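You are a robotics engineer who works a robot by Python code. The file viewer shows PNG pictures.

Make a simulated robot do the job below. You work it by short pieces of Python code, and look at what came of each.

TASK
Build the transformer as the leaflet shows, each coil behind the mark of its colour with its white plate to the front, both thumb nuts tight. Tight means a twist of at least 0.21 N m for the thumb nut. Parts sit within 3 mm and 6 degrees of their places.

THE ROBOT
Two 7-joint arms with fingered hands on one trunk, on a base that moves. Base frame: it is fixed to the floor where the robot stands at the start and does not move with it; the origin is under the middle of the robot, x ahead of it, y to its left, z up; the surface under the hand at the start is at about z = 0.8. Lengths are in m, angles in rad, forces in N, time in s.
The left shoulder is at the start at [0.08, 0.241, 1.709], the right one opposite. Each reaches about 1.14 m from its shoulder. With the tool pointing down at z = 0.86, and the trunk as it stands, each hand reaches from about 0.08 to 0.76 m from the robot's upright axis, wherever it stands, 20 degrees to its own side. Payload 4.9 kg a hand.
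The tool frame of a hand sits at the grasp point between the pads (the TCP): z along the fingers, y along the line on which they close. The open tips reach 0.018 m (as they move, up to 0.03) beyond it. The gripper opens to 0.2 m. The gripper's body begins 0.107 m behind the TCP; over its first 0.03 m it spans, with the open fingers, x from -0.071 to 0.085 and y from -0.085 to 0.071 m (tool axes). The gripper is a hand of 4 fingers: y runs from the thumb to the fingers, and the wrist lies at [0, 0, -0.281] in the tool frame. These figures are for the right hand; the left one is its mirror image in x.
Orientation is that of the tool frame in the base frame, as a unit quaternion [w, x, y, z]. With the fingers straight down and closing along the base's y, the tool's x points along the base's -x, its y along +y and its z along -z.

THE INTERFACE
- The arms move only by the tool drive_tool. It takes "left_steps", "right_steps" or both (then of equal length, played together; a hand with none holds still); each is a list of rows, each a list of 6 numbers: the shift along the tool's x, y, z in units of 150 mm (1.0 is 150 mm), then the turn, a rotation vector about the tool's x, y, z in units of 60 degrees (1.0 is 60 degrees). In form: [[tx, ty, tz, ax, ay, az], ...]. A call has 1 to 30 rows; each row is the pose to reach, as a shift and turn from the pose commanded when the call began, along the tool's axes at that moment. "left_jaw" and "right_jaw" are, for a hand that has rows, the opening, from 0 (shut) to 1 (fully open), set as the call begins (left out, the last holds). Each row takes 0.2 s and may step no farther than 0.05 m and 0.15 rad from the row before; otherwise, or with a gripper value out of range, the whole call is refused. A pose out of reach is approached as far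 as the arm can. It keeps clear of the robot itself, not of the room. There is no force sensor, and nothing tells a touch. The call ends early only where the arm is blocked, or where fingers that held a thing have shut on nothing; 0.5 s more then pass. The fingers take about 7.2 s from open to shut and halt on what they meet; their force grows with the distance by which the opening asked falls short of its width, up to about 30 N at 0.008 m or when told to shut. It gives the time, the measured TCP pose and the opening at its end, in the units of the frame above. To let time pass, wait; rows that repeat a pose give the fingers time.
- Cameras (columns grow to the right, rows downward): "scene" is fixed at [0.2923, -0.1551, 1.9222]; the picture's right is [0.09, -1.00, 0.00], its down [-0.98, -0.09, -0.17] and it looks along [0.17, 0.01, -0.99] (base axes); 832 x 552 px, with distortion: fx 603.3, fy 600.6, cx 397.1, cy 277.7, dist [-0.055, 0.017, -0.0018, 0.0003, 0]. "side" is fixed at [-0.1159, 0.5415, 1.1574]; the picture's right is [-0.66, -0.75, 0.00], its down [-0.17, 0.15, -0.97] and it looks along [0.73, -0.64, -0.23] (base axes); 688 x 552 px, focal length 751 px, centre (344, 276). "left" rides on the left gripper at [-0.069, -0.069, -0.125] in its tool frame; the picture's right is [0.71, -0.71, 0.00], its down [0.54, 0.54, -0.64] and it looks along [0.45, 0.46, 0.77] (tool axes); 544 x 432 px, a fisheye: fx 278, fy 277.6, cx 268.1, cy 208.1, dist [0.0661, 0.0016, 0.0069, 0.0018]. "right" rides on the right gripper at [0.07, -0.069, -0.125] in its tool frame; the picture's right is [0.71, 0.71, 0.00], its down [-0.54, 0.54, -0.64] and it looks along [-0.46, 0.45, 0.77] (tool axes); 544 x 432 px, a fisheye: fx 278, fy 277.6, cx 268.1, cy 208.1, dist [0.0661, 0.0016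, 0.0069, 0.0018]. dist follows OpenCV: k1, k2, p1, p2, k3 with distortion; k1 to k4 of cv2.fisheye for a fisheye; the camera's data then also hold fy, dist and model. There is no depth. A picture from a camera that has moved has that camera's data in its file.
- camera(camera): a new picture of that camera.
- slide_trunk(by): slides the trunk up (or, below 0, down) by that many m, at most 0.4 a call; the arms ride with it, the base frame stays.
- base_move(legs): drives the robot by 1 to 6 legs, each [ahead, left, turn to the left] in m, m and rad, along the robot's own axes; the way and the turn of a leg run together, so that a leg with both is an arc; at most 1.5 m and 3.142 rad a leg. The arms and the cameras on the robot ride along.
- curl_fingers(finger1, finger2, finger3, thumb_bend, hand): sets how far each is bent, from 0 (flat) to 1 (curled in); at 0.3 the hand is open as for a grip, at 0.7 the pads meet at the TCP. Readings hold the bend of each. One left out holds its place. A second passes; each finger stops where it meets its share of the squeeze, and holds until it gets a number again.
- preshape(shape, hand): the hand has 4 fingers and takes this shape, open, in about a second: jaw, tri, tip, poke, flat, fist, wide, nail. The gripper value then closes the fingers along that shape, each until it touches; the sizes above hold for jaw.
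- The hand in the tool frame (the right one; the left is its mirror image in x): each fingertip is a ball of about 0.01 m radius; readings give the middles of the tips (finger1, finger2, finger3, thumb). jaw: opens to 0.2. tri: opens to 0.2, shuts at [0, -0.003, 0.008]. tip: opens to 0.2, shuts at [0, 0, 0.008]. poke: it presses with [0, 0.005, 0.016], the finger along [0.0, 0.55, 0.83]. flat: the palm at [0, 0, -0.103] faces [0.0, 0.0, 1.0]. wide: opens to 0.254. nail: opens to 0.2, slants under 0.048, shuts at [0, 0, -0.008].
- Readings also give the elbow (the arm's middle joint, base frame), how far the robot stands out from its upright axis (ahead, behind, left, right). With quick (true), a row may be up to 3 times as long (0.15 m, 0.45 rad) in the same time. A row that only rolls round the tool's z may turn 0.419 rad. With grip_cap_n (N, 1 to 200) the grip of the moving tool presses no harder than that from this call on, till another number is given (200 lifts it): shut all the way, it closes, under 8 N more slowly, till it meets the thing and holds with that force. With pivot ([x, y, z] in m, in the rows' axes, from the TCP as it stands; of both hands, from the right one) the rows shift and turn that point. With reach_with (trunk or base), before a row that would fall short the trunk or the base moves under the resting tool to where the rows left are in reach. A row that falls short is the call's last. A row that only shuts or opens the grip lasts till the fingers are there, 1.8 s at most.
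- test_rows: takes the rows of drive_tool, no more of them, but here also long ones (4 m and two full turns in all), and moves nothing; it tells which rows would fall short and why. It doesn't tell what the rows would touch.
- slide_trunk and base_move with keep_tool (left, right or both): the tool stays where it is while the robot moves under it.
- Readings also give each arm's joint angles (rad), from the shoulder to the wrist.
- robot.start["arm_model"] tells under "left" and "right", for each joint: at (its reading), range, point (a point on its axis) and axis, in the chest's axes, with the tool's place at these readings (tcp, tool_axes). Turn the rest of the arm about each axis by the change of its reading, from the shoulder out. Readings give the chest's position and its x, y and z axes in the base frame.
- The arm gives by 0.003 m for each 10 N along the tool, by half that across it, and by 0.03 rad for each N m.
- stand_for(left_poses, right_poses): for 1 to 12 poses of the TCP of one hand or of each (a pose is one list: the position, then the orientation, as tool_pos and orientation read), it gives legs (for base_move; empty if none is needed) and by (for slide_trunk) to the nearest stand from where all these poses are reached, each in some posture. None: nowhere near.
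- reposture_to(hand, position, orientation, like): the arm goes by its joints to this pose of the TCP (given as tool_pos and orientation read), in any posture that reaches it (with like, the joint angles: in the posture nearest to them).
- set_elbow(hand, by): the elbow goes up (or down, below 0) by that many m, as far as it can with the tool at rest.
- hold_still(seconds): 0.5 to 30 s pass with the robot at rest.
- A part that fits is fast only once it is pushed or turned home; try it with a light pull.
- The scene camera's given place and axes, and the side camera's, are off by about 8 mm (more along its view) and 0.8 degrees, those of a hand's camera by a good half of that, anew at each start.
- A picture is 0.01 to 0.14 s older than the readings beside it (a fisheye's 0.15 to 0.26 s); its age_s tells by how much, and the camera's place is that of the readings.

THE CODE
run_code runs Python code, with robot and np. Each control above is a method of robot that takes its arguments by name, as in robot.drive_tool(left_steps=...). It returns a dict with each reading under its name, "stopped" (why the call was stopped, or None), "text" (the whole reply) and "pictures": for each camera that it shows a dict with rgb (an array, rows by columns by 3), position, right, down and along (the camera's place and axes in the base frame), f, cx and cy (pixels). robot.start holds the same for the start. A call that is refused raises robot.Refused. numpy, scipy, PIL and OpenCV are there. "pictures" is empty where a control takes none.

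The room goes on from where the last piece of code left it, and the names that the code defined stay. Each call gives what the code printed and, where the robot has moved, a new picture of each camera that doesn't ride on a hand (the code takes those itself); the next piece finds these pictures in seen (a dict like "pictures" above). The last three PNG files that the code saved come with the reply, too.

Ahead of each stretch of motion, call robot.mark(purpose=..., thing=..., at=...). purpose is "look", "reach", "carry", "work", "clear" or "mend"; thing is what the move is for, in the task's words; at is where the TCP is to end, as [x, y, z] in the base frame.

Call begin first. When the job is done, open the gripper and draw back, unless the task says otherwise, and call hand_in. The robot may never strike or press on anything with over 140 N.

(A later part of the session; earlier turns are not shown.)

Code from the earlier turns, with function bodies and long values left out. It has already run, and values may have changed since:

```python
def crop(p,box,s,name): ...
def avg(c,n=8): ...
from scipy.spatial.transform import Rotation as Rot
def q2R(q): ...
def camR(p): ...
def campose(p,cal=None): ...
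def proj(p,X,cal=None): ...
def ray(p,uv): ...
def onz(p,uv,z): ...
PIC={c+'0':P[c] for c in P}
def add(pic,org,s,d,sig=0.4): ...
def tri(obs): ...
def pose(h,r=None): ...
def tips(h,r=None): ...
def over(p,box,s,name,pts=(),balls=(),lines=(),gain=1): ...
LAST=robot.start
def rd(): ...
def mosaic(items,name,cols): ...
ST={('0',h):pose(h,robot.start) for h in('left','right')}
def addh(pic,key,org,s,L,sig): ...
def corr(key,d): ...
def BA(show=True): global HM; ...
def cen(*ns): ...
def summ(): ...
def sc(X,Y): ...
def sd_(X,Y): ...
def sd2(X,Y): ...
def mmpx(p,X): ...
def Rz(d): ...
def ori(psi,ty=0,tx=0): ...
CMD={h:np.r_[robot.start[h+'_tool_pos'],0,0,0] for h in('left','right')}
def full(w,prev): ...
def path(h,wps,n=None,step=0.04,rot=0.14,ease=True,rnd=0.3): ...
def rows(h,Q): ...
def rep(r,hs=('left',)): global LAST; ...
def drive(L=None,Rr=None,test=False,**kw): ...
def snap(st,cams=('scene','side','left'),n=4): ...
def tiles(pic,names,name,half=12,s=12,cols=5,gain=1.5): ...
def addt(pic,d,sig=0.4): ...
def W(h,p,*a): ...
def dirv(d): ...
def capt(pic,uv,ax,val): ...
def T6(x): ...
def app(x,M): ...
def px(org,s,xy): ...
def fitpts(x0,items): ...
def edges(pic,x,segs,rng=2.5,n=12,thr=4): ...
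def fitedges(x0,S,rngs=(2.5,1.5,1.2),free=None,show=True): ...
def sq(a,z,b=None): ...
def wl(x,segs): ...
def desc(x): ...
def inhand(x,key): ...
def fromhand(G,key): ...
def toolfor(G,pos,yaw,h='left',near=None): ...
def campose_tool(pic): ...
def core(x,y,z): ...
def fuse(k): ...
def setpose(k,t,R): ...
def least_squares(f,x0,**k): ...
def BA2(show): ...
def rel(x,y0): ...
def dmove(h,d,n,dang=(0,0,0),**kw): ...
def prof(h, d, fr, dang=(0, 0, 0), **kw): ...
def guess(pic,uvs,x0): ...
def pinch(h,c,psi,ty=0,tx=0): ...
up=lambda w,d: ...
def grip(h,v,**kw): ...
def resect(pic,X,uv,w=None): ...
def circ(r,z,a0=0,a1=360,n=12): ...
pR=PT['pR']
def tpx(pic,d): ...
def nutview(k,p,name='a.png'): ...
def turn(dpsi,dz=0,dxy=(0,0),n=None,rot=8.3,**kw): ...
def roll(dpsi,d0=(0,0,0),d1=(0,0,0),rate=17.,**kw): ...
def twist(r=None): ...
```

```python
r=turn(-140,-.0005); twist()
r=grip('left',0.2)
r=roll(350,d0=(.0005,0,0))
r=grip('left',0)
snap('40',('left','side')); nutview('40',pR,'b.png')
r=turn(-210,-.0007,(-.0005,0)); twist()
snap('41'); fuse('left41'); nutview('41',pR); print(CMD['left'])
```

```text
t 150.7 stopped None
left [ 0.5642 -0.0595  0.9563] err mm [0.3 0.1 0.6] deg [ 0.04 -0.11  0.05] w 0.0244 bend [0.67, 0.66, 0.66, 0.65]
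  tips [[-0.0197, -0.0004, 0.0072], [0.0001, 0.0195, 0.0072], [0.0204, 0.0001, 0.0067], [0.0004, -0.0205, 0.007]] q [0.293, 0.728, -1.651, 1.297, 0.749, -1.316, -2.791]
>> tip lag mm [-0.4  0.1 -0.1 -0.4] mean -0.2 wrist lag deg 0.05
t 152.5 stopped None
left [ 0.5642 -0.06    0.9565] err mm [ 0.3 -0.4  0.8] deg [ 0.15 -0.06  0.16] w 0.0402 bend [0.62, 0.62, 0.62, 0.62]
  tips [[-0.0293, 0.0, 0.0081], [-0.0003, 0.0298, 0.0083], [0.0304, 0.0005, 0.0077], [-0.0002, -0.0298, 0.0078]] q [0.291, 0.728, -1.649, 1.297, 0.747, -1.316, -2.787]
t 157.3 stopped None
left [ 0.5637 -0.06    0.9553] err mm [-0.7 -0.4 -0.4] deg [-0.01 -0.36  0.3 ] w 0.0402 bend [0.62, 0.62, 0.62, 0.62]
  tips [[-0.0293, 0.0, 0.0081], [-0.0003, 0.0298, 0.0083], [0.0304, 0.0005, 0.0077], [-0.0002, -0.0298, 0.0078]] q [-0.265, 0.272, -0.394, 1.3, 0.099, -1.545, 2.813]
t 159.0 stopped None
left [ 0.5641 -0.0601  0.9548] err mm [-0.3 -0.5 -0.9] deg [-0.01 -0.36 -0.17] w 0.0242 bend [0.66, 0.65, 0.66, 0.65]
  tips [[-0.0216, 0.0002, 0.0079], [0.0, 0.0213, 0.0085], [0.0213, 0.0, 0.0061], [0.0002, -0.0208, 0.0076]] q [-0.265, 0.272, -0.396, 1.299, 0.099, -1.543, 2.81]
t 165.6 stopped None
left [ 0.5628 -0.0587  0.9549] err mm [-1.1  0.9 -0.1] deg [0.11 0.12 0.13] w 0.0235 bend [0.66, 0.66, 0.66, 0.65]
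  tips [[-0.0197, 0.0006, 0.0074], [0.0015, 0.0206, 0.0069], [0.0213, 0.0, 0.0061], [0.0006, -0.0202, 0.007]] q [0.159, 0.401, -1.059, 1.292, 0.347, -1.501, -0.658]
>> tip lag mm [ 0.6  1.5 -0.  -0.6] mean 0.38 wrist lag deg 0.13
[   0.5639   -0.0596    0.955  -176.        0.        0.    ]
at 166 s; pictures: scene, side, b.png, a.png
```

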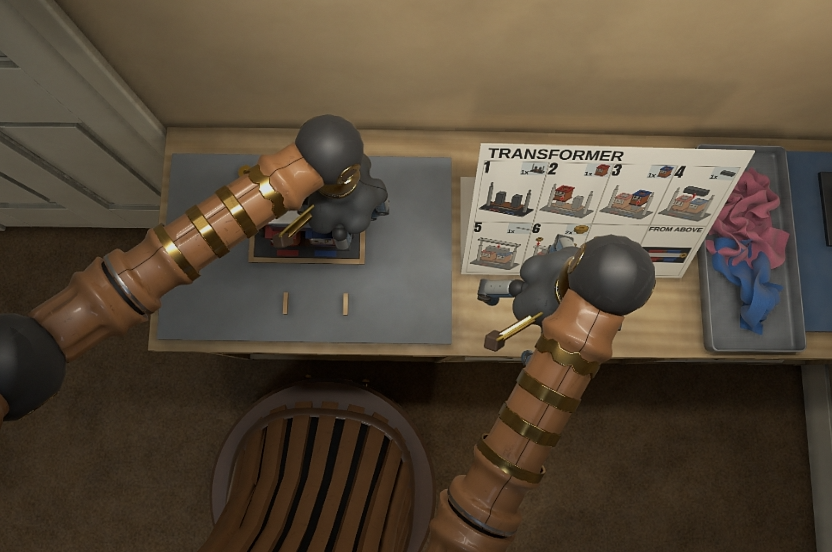

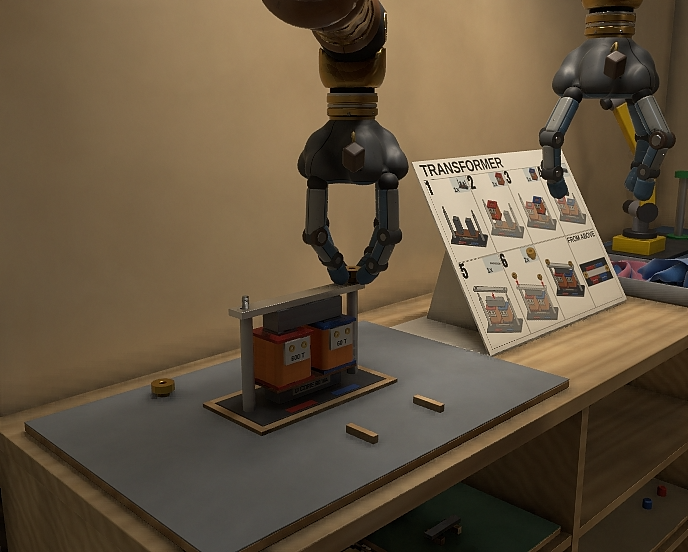

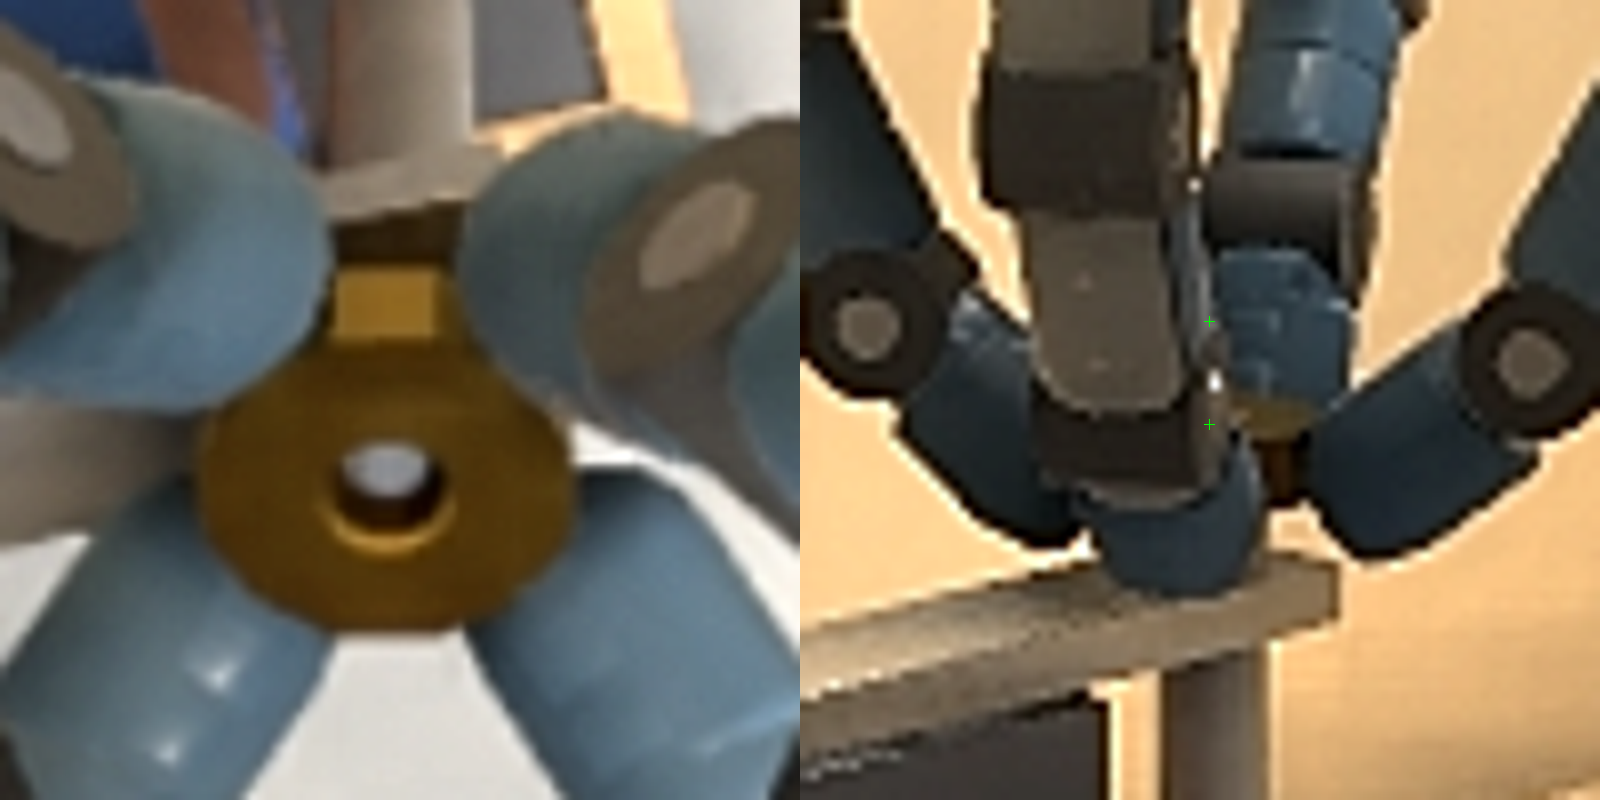

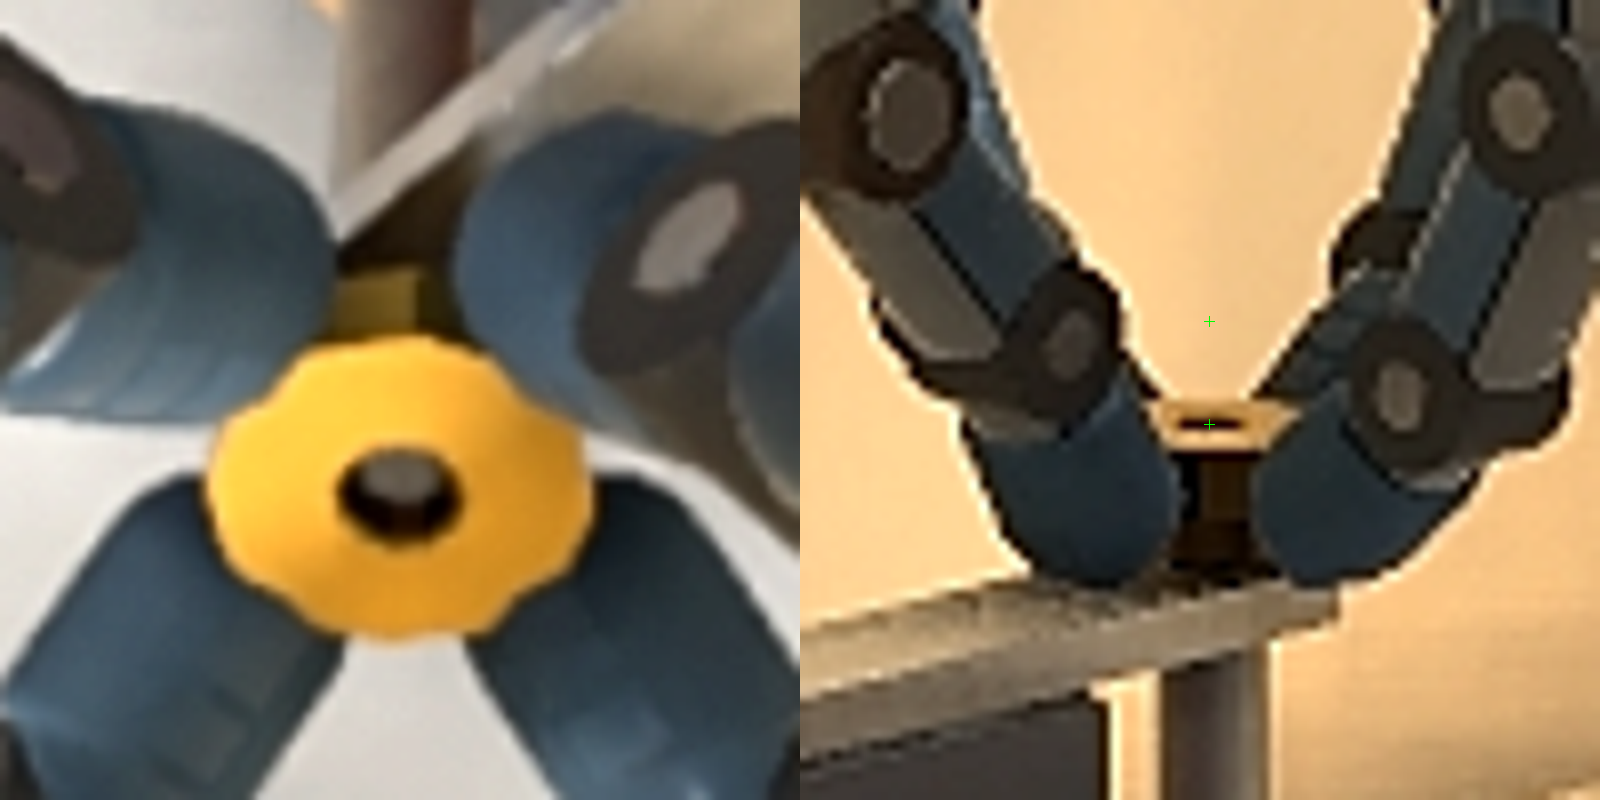

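```python
r=turn(-70,0); twist()
snap('42',('left','side')); nutview('42',pR,'b.png')
def wl_(): return np.degrees(Rot.from_matrix(pose('left')[1]@ori(*CMD['left'][3:]).T).as_rotvec())[2]
if wl_()<0.45:
    r=turn(-70,0); twist()
    snap('43',('left','side')); nutview('43',pR)
```

```text
t 168.9 stopped None
left [ 0.5641 -0.0599  0.9558] err mm [ 0.2 -0.3  0.8] deg [ 0.38 -0.25  0.18] w 0.0235 bend [0.66, 0.66, 0.66, 0.65]
  tips [[-0.0197, 0.0006, 0.0074], [0.0011, 0.0211, 0.0078], [0.0213, 0.0, 0.0061], [0.0006, -0.0202, 0.007]] q [0.276, 0.539, -1.374, 1.299, 0.524, -1.435, -1.73]
>> tip lag mm [ 0.6  1.1 -0.  -0.6] mean 0.28 wrist lag deg 0.18
t 171.4 stopped None
left [ 0.5644 -0.0603  0.9555] err mm [ 0.5 -0.7  0.5] deg [ 0.02 -0.36 -0.21] w 0.0236 bend [0.66, 0.66, 0.66, 0.65]
  tips [[-0.0197, 0.0006, 0.0074], [0.0014, 0.02, 0.0072], [0.0213, 0.0, 0.0061], [0.0006, -0.0202, 0.007]] q [0.297, 0.716, -1.642, 1.3, 0.73, -1.319, -2.8]
>> tip lag mm [ 0.6  1.4 -0.  -0.6] mean 0.35 wrist lag deg -0.21
at 171 s; pictures: scene, side, b.png, a.png
```

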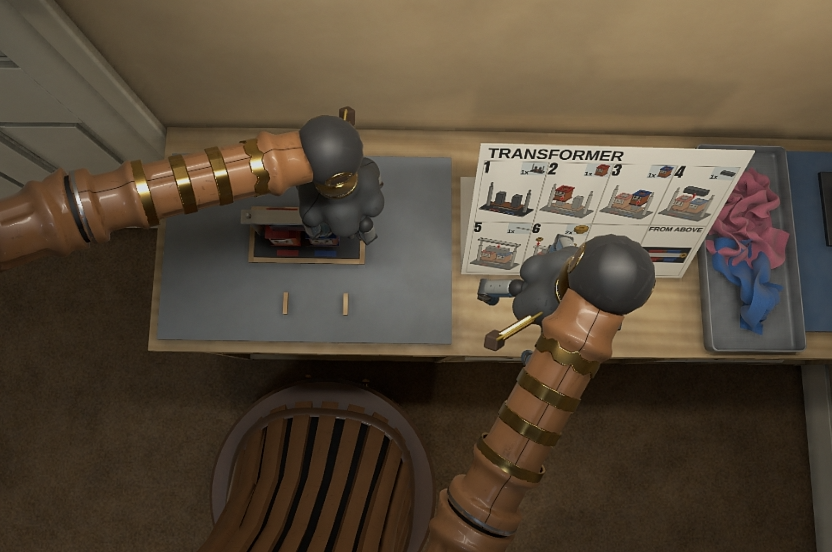

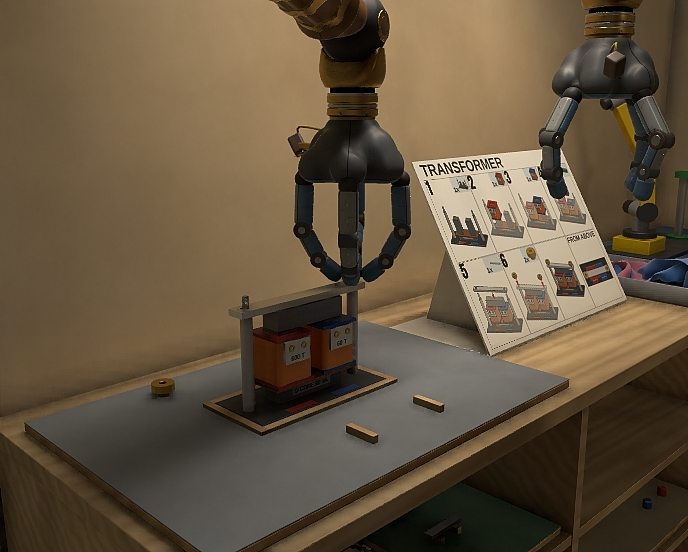

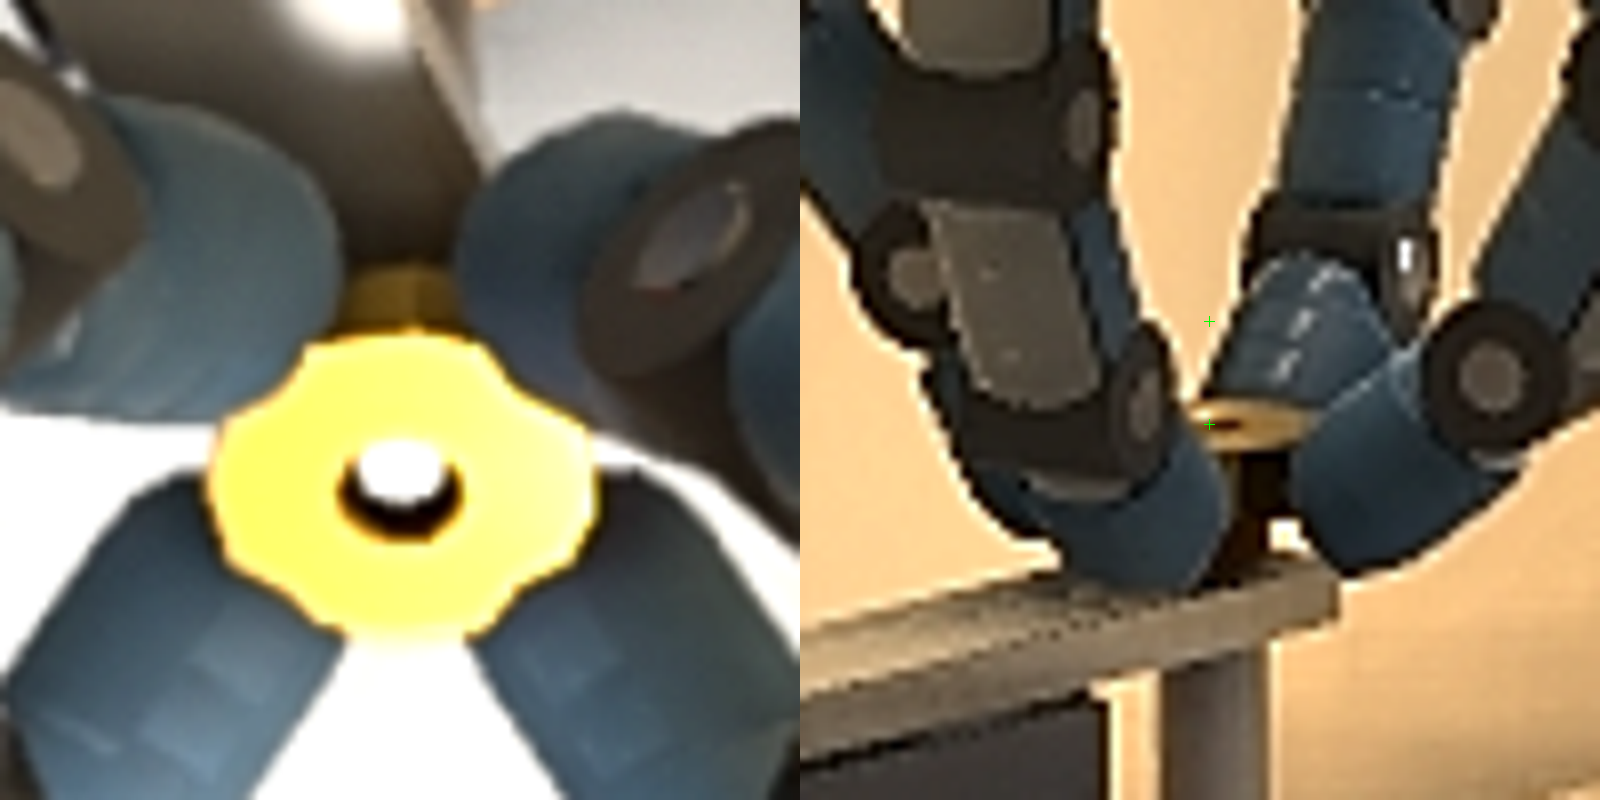

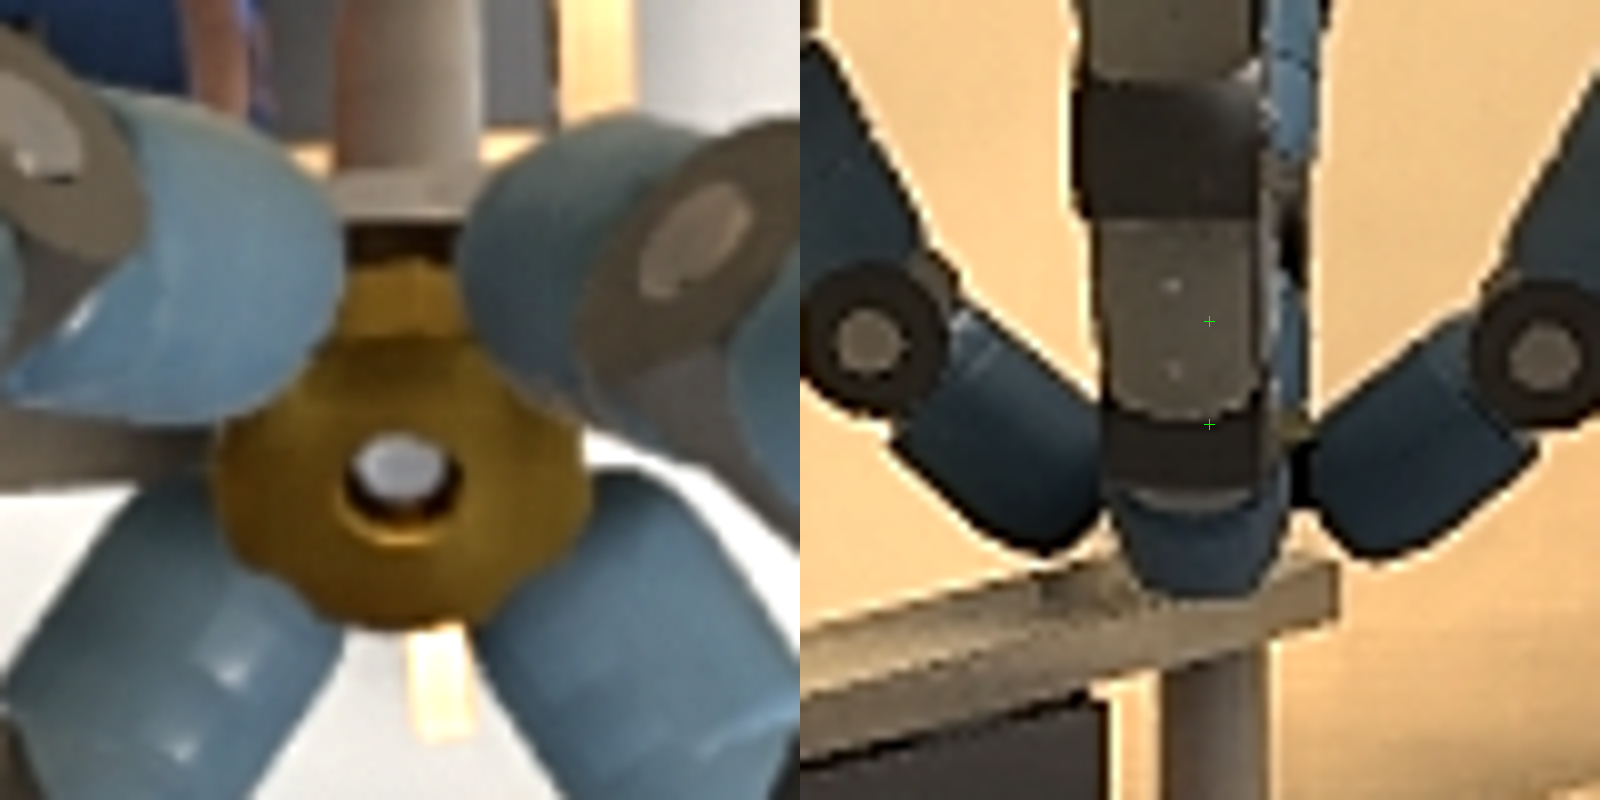

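```python
def lag_(): 
    F=np.array(LAST['left_fingertips'])*1000; return np.mean([F[0,1],F[1,0],-F[2,1],-F[3,0]])
r=grip('left',0.2)
r=roll(350,d0=(.0003,0,.0005))
r=grip('left',0,grip_cap_n=30); twist()
snap('44',('left','side')); nutview('44',pR,'b.png')
for i in range(3):
    r=turn(-70,-.0002); twist()
    if wl_()>0.45 or abs(lag_())>1.0: break
snap('45',('left','side')); nutview('45',pR); print(CMD['left'])
```

```text
t 173.3 stopped None
left [ 0.5625 -0.0595  0.9561] err mm [-1.4  0.1  1.1] deg [ 0.13 -0.32  0.16] w 0.0402 bend [0.62, 0.62, 0.62, 0.62]
  tips [[-0.03, 0.0001, 0.0081], [0.0004, 0.0304, 0.0079], [0.0296, -0.0001, 0.0087], [-0.0009, -0.0304, 0.008]] q [0.297, 0.714, -1.641, 1.299, 0.731, -1.319, -2.796]
t 178.0 stopped None
left [ 0.5644 -0.0621  0.9578] err mm [ 0.2 -2.5  2.3] deg [ 0.18 -0.19  0.19] w 0.0402 bend [0.62, 0.62, 0.62, 0.62]
  tips [[-0.03, 0.0001, 0.0081], [0.0004, 0.0304, 0.0079], [0.0296, -0.0001, 0.0087], [-0.0009, -0.0304, 0.008]] q [-0.243, 0.276, -0.428, 1.297, 0.11, -1.546, 2.822]
t 179.9 stopped None
left [ 0.5626 -0.06    0.957 ] err mm [-1.6 -0.4  1.5] deg [ 0.18 -0.19 -0.03] w 0.0223 bend [0.66, 0.66, 0.66, 0.65]
  tips [[-0.0216, 0.0, 0.0079], [0.0004, 0.0215, 0.0063], [0.0203, 0.0003, 0.008], [0.0001, -0.0197, 0.0075]] q [-0.243, 0.276, -0.428, 1.299, 0.108, -1.545, 2.817]
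>> tip lag mm [ 0.   0.4 -0.3 -0.1] mean 0.0 wrist lag deg -0.03
t 182.3 stopped None
left [ 0.5621 -0.0595  0.9565] err mm [-2.1  0.1  1.2] deg [ 0.14  0.07 -0.22] w 0.0224 bend [0.66, 0.66, 0.66, 0.65]
  tips [[-0.0197, -0.0005, 0.0083], [0.0001, 0.0198, 0.0069], [0.0192, 0.0006, 0.0071], [0.0008, -0.019, 0.0072]] q [-0.136, 0.295, -0.578, 1.293, 0.155, -1.541, 1.628]
>> tip lag mm [-0.5  0.1 -0.6 -0.8] mean -0.45 wrist lag deg -0.22
t 184.7 stopped None
left [ 0.5631 -0.0596  0.955 ] err mm [-1.1  0.  -0.1] deg [ 0.32 -0.05  0.4 ] w 0.0227 bend [0.66, 0.66, 0.66, 0.65]
  tips [[-0.0197, -0.0005, 0.0083], [-0.0011, 0.0219, 0.0074], [0.02, 0.0005, 0.0067], [0.0008, -0.019, 0.0072]] q [0.005, 0.328, -0.787, 1.295, 0.227, -1.531, 0.471]
>> tip lag mm [-0.5 -1.1 -0.5 -0.8] mean -0.73 wrist lag deg 0.4
t 187.2 stopped None
left [ 0.5645 -0.0599  0.9555] err mm [ 0.3 -0.3  0.6] deg [0.34 0.01 0.24] w 0.0227 bend [0.66, 0.66, 0.66, 0.65]
  tips [[-0.0197, -0.0005, 0.0083], [-0.0004, 0.0211, 0.0073], [0.0207, -0.0013, 0.0074], [0.0001, -0.0203, 0.0079]] q [0.161, 0.405, -1.066, 1.292, 0.347, -1.501, -0.651]
>> tip lag mm [-0.5 -0.4  1.3 -0.1] mean 0.08 wrist lag deg 0.24
[   0.5642   -0.0596    0.9549 -176.        0.        0.    ]
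at 187 s; pictures: scene, side, b.png, a.png
```

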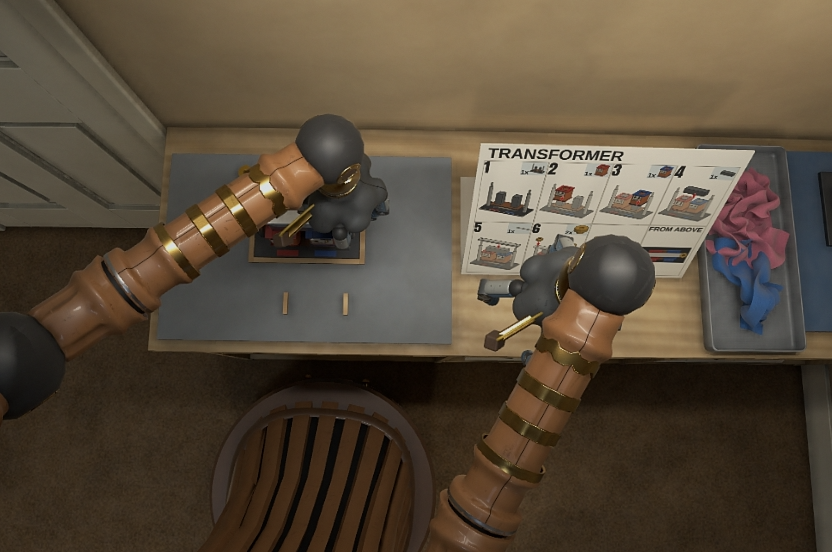

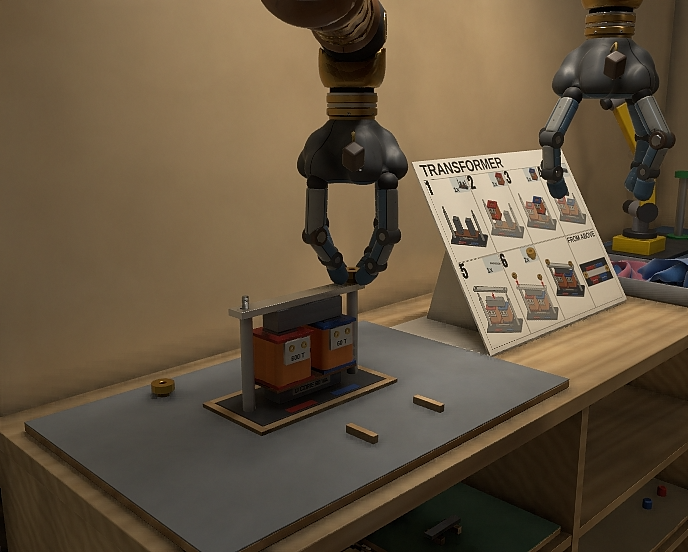

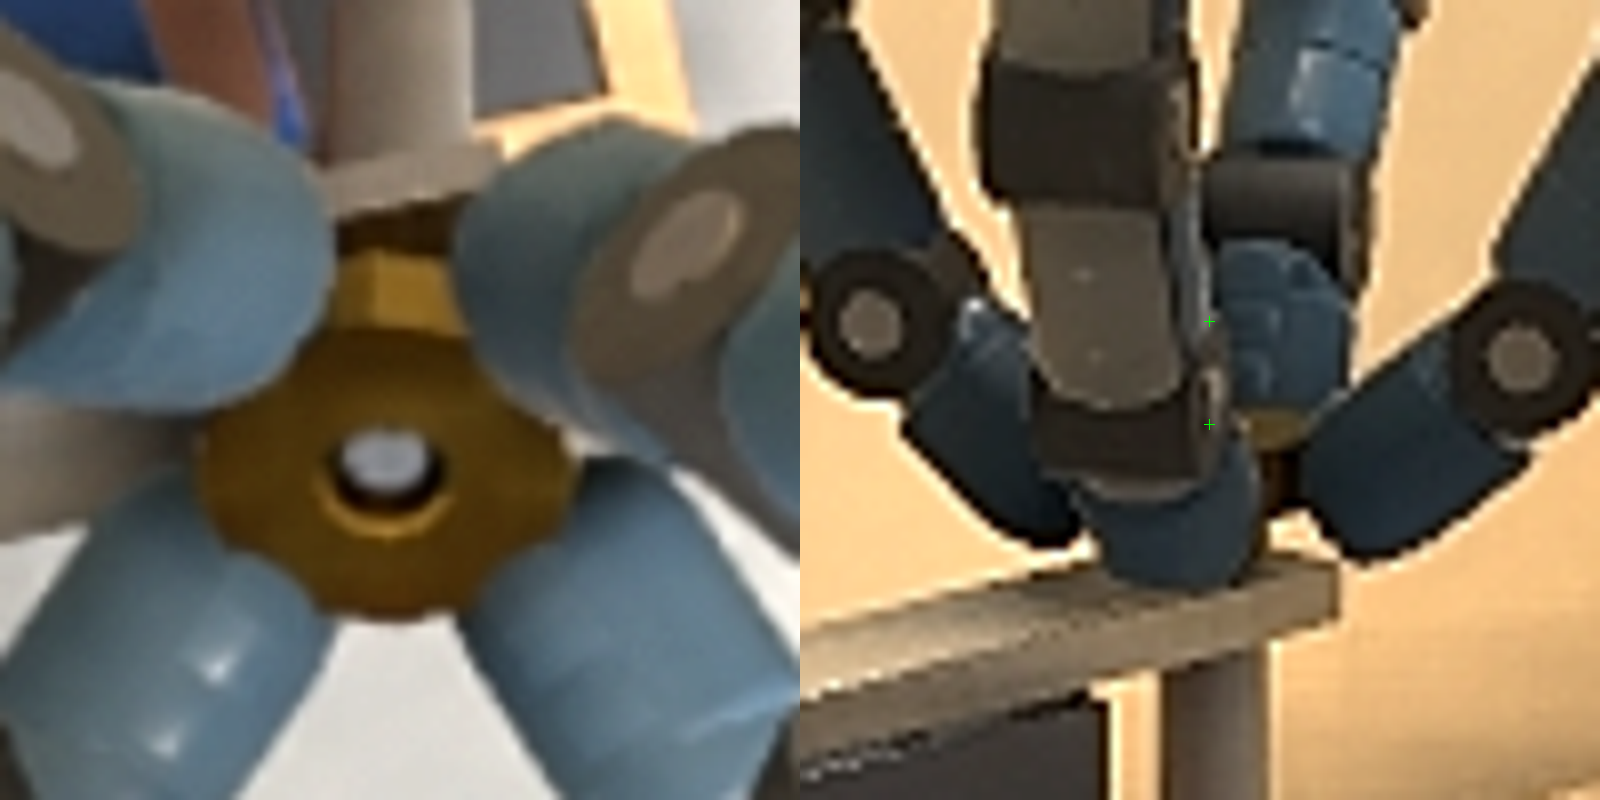

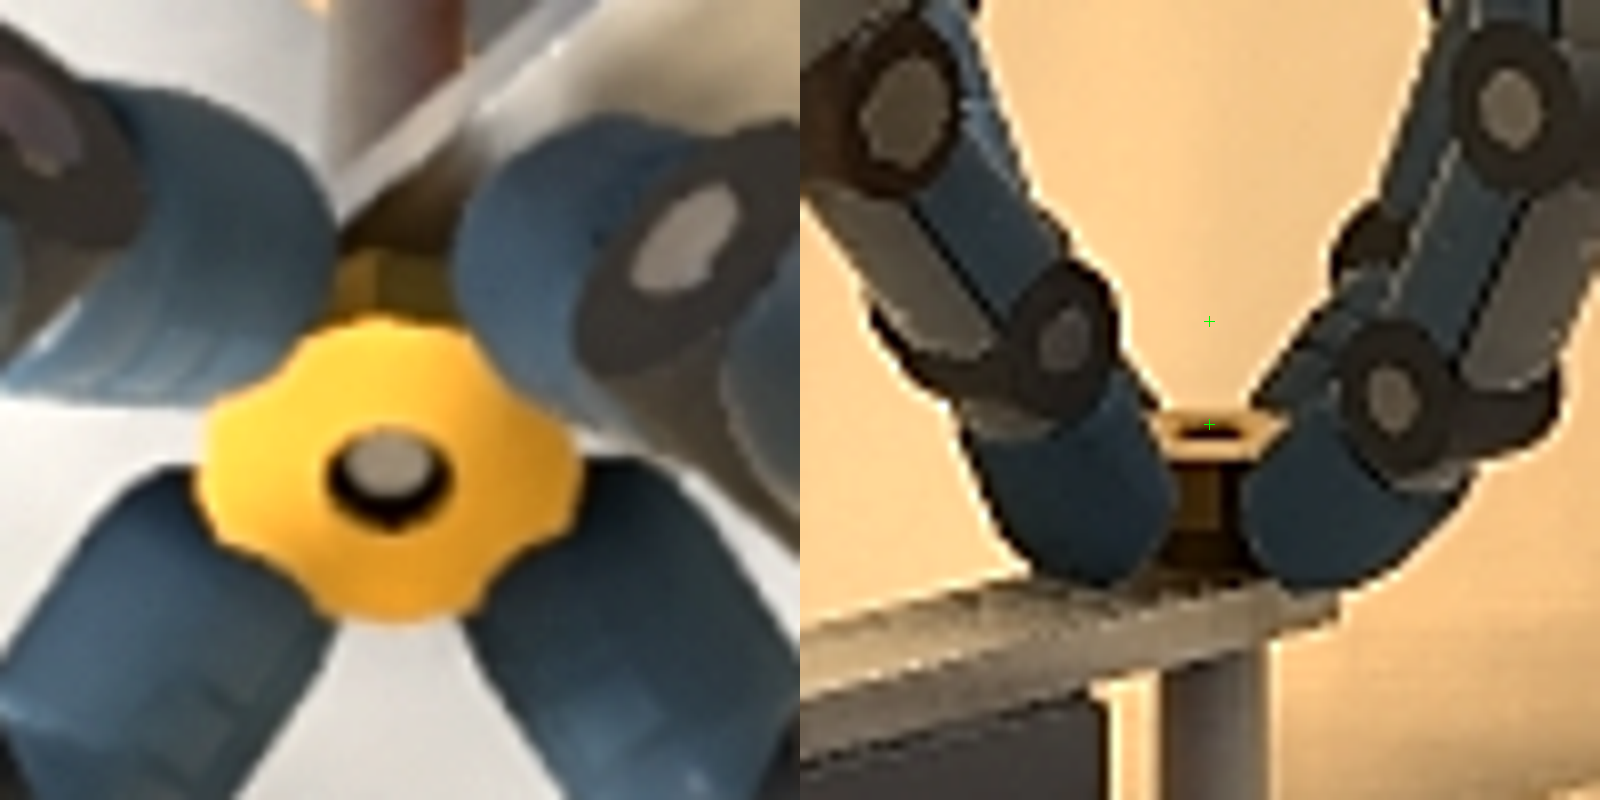

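```python
ims=[]
for i in range(3):
    r=turn(-45,-.0002); twist()
    k='46_%d'%i; snap(k,('left','side')); ims.append(over(PIC['left'+k],(215,135,315,235),6,None,gain=1.5))
    if wl_()>0.5 or abs(lag_())>1.0: break
mosaic(ims,'b.png',3); nutview(k,pR); print(CMD['left'])
```

```text
t 189.1 stopped None
left [ 0.5644 -0.0603  0.9553] err mm [ 0.2 -0.7  0.6] deg [ 0.21 -0.08 -0.33] w 0.0225 bend [0.66, 0.66, 0.66, 0.65]
  tips [[-0.0203, -0.0002, 0.0076], [-0.0005, 0.0198, 0.0077], [0.0207, -0.0013, 0.0074], [0.0001, -0.0203, 0.0079]] q [0.239, 0.482, -1.258, 1.293, 0.454, -1.464, -1.36]
>> tip lag mm [-0.2 -0.5  1.3 -0.1] mean 0.13 wrist lag deg -0.33
t 190.9 stopped None
left [ 0.5642 -0.0602  0.955 ] err mm [ 0.  -0.6  0.5] deg [ 0.08 -0.08 -0.19] w 0.023 bend [0.66, 0.66, 0.66, 0.65]
  tips [[-0.0203, -0.0002, 0.0076], [-0.0005, 0.0198, 0.0077], [0.0207, -0.0013, 0.0074], [-0.0001, -0.0188, 0.0062]] q [0.29, 0.576, -1.438, 1.299, 0.572, -1.41, -2.054]
>> tip lag mm [-0.2 -0.5  1.3  0.1] mean 0.18 wrist lag deg -0.19
t 192.8 stopped None
left [ 0.5627 -0.0613  0.9554] err mm [-1.5 -1.7  1.1] deg [ 0.29 -0.37  0.18] w 0.0231 bend [0.66, 0.66, 0.67, 0.65]
  tips [[-0.0203, -0.0002, 0.0076], [-0.0005, 0.0198, 0.0077], [0.0207, -0.0013, 0.0074], [-0.0001, -0.0188, 0.0062]] q [0.293, 0.702, -1.623, 1.297, 0.716, -1.328, -2.716]
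>> tip lag mm [-0.2 -0.5  1.3  0.1] mean 0.18 wrist lag deg 0.18
[   0.5642   -0.0596    0.9543 -311.        0.        0.    ]
at 193 s; pictures: scene, side, b.png, a.png
```

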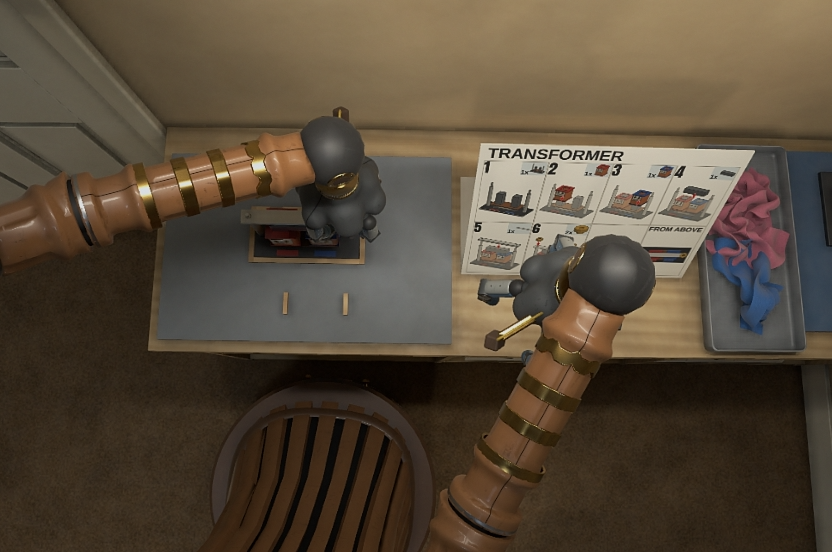

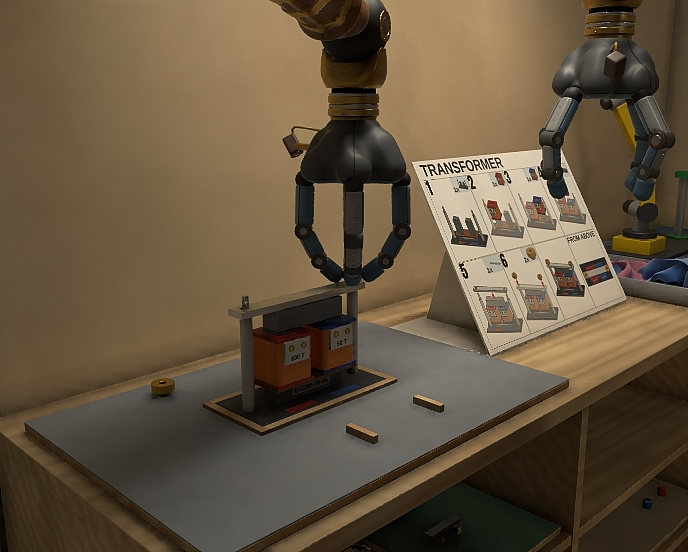

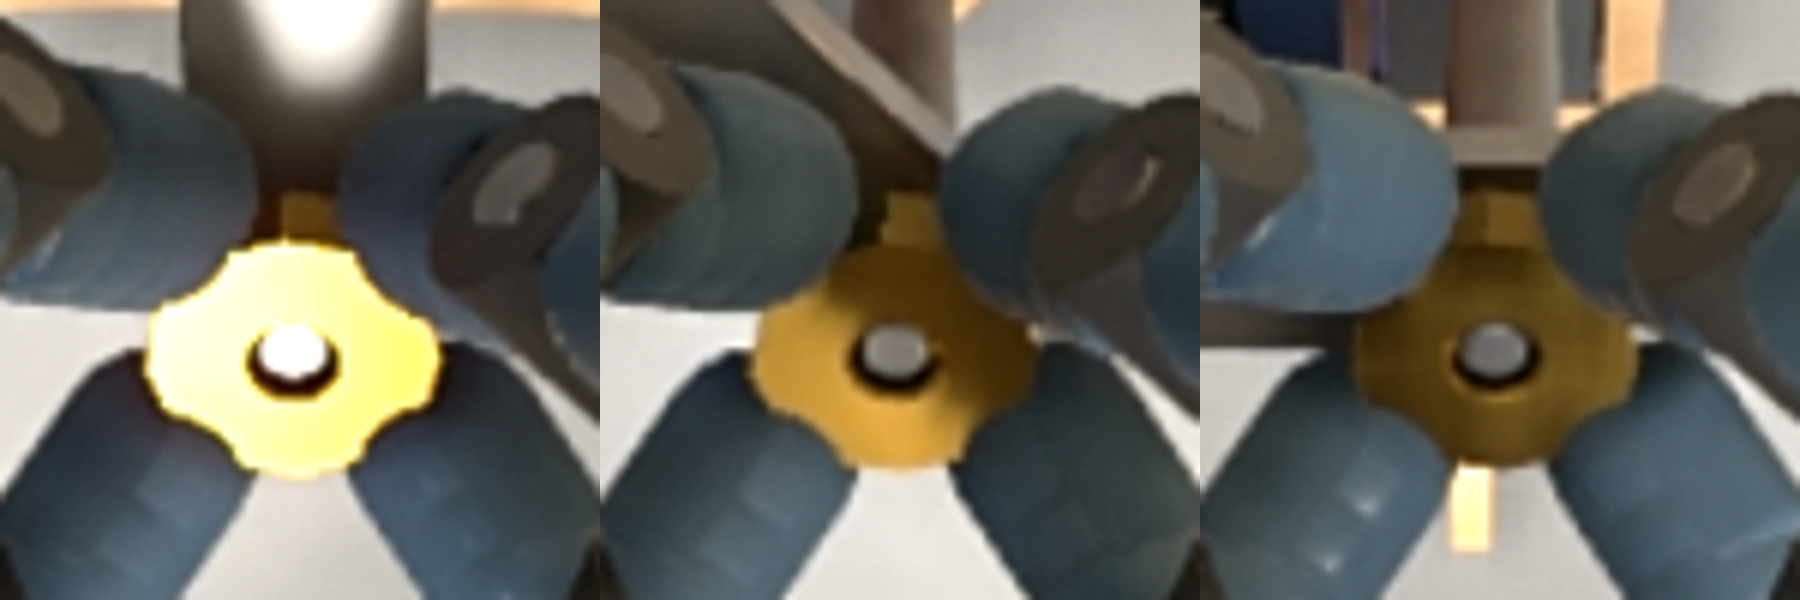

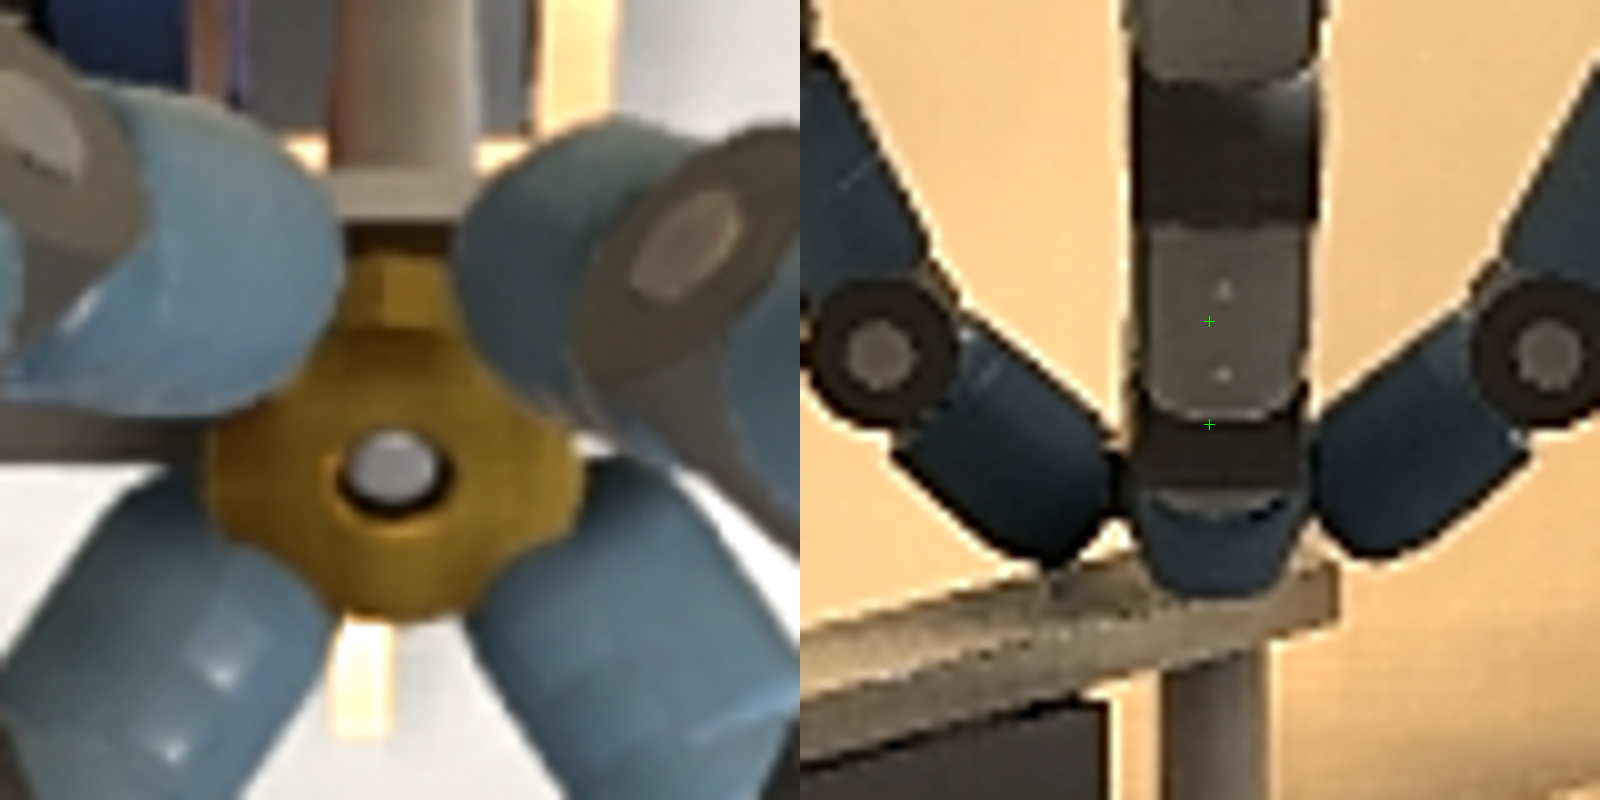

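```python
robot.mark(purpose='work',thing='thumb nut',at=[0.5642,-0.0608,0.9555])
grip('left',0.2)
roll(345)
grip('left',0,grip_cap_n=30)
twist()
snap('47_0',('side','left'))
turn(-75,dz=-0.0001)
twist()
snap('47_1',('side','left'))
nutview('47_0',pR,'a.png'); nutview('47_1',pR,'b.png')
```

```text
t 194.8 stopped None
left [ 0.563  -0.0615  0.9559] err mm [-1.2 -1.9  1.6] deg [ 0.25 -0.27 -0.23] w 0.04 bend [0.62, 0.62, 0.62, 0.62]
  tips [[-0.0299, 0.0004, 0.008], [0.0002, 0.0301, 0.0084], [0.0302, 0.0004, 0.0081], [-0.0004, -0.0305, 0.0075]] q [0.29, 0.705, -1.62, 1.292, 0.721, -1.328, -2.723]
t 199.7 stopped None
left [ 0.563  -0.0615  0.9556] err mm [-1.2 -1.9  1.3] deg [0.08 0.14 0.08] w 0.0397 bend [0.62, 0.62, 0.62, 0.62]
  tips [[-0.0299, 0.0004, 0.008], [0.0002, 0.0301, 0.0084], [0.0302, 0.0004, 0.0081], [-0.0004, -0.0305, 0.0075]] q [-0.253, 0.279, -0.414, 1.288, 0.108, -1.545, 2.813]
t 201.2 stopped None
left [ 0.5646 -0.0606  0.9546] err mm [ 0.4 -1.   0.3] deg [ 0.22  0.07 -0.17] w 0.0231 bend [0.66, 0.66, 0.66, 0.65]
  tips [[-0.0201, 0.0016, 0.0083], [0.0008, 0.0206, 0.0072], [0.0199, -0.0014, 0.0069], [0.0, -0.0192, 0.0076]] q [-0.253, 0.278, -0.415, 1.288, 0.106, -1.543, 2.81]
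>> tip lag mm [ 1.6  0.8  1.4 -0. ] mean 0.95 wrist lag deg -0.17
t 204.2 stopped None
left [ 0.5635 -0.0624  0.9549] err mm [-0.7 -2.8  0.7] deg [ 0.17 -0.19  0.65] w 0.0229 bend [0.67, 0.66, 0.66, 0.66]
  tips [[-0.019, 0.0019, 0.0073], [0.0029, 0.0198, 0.0071], [0.0207, -0.002, 0.0068], [0.0, -0.0192, 0.0076]] q [-0.112, 0.298, -0.616, 1.292, 0.168, -1.536, 1.567]
>> tip lag mm [ 1.9  2.9  2.  -0. ] mean 1.7 wrist lag deg 0.65
at 204 s; pictures: scene, side, a.png, b.png
```

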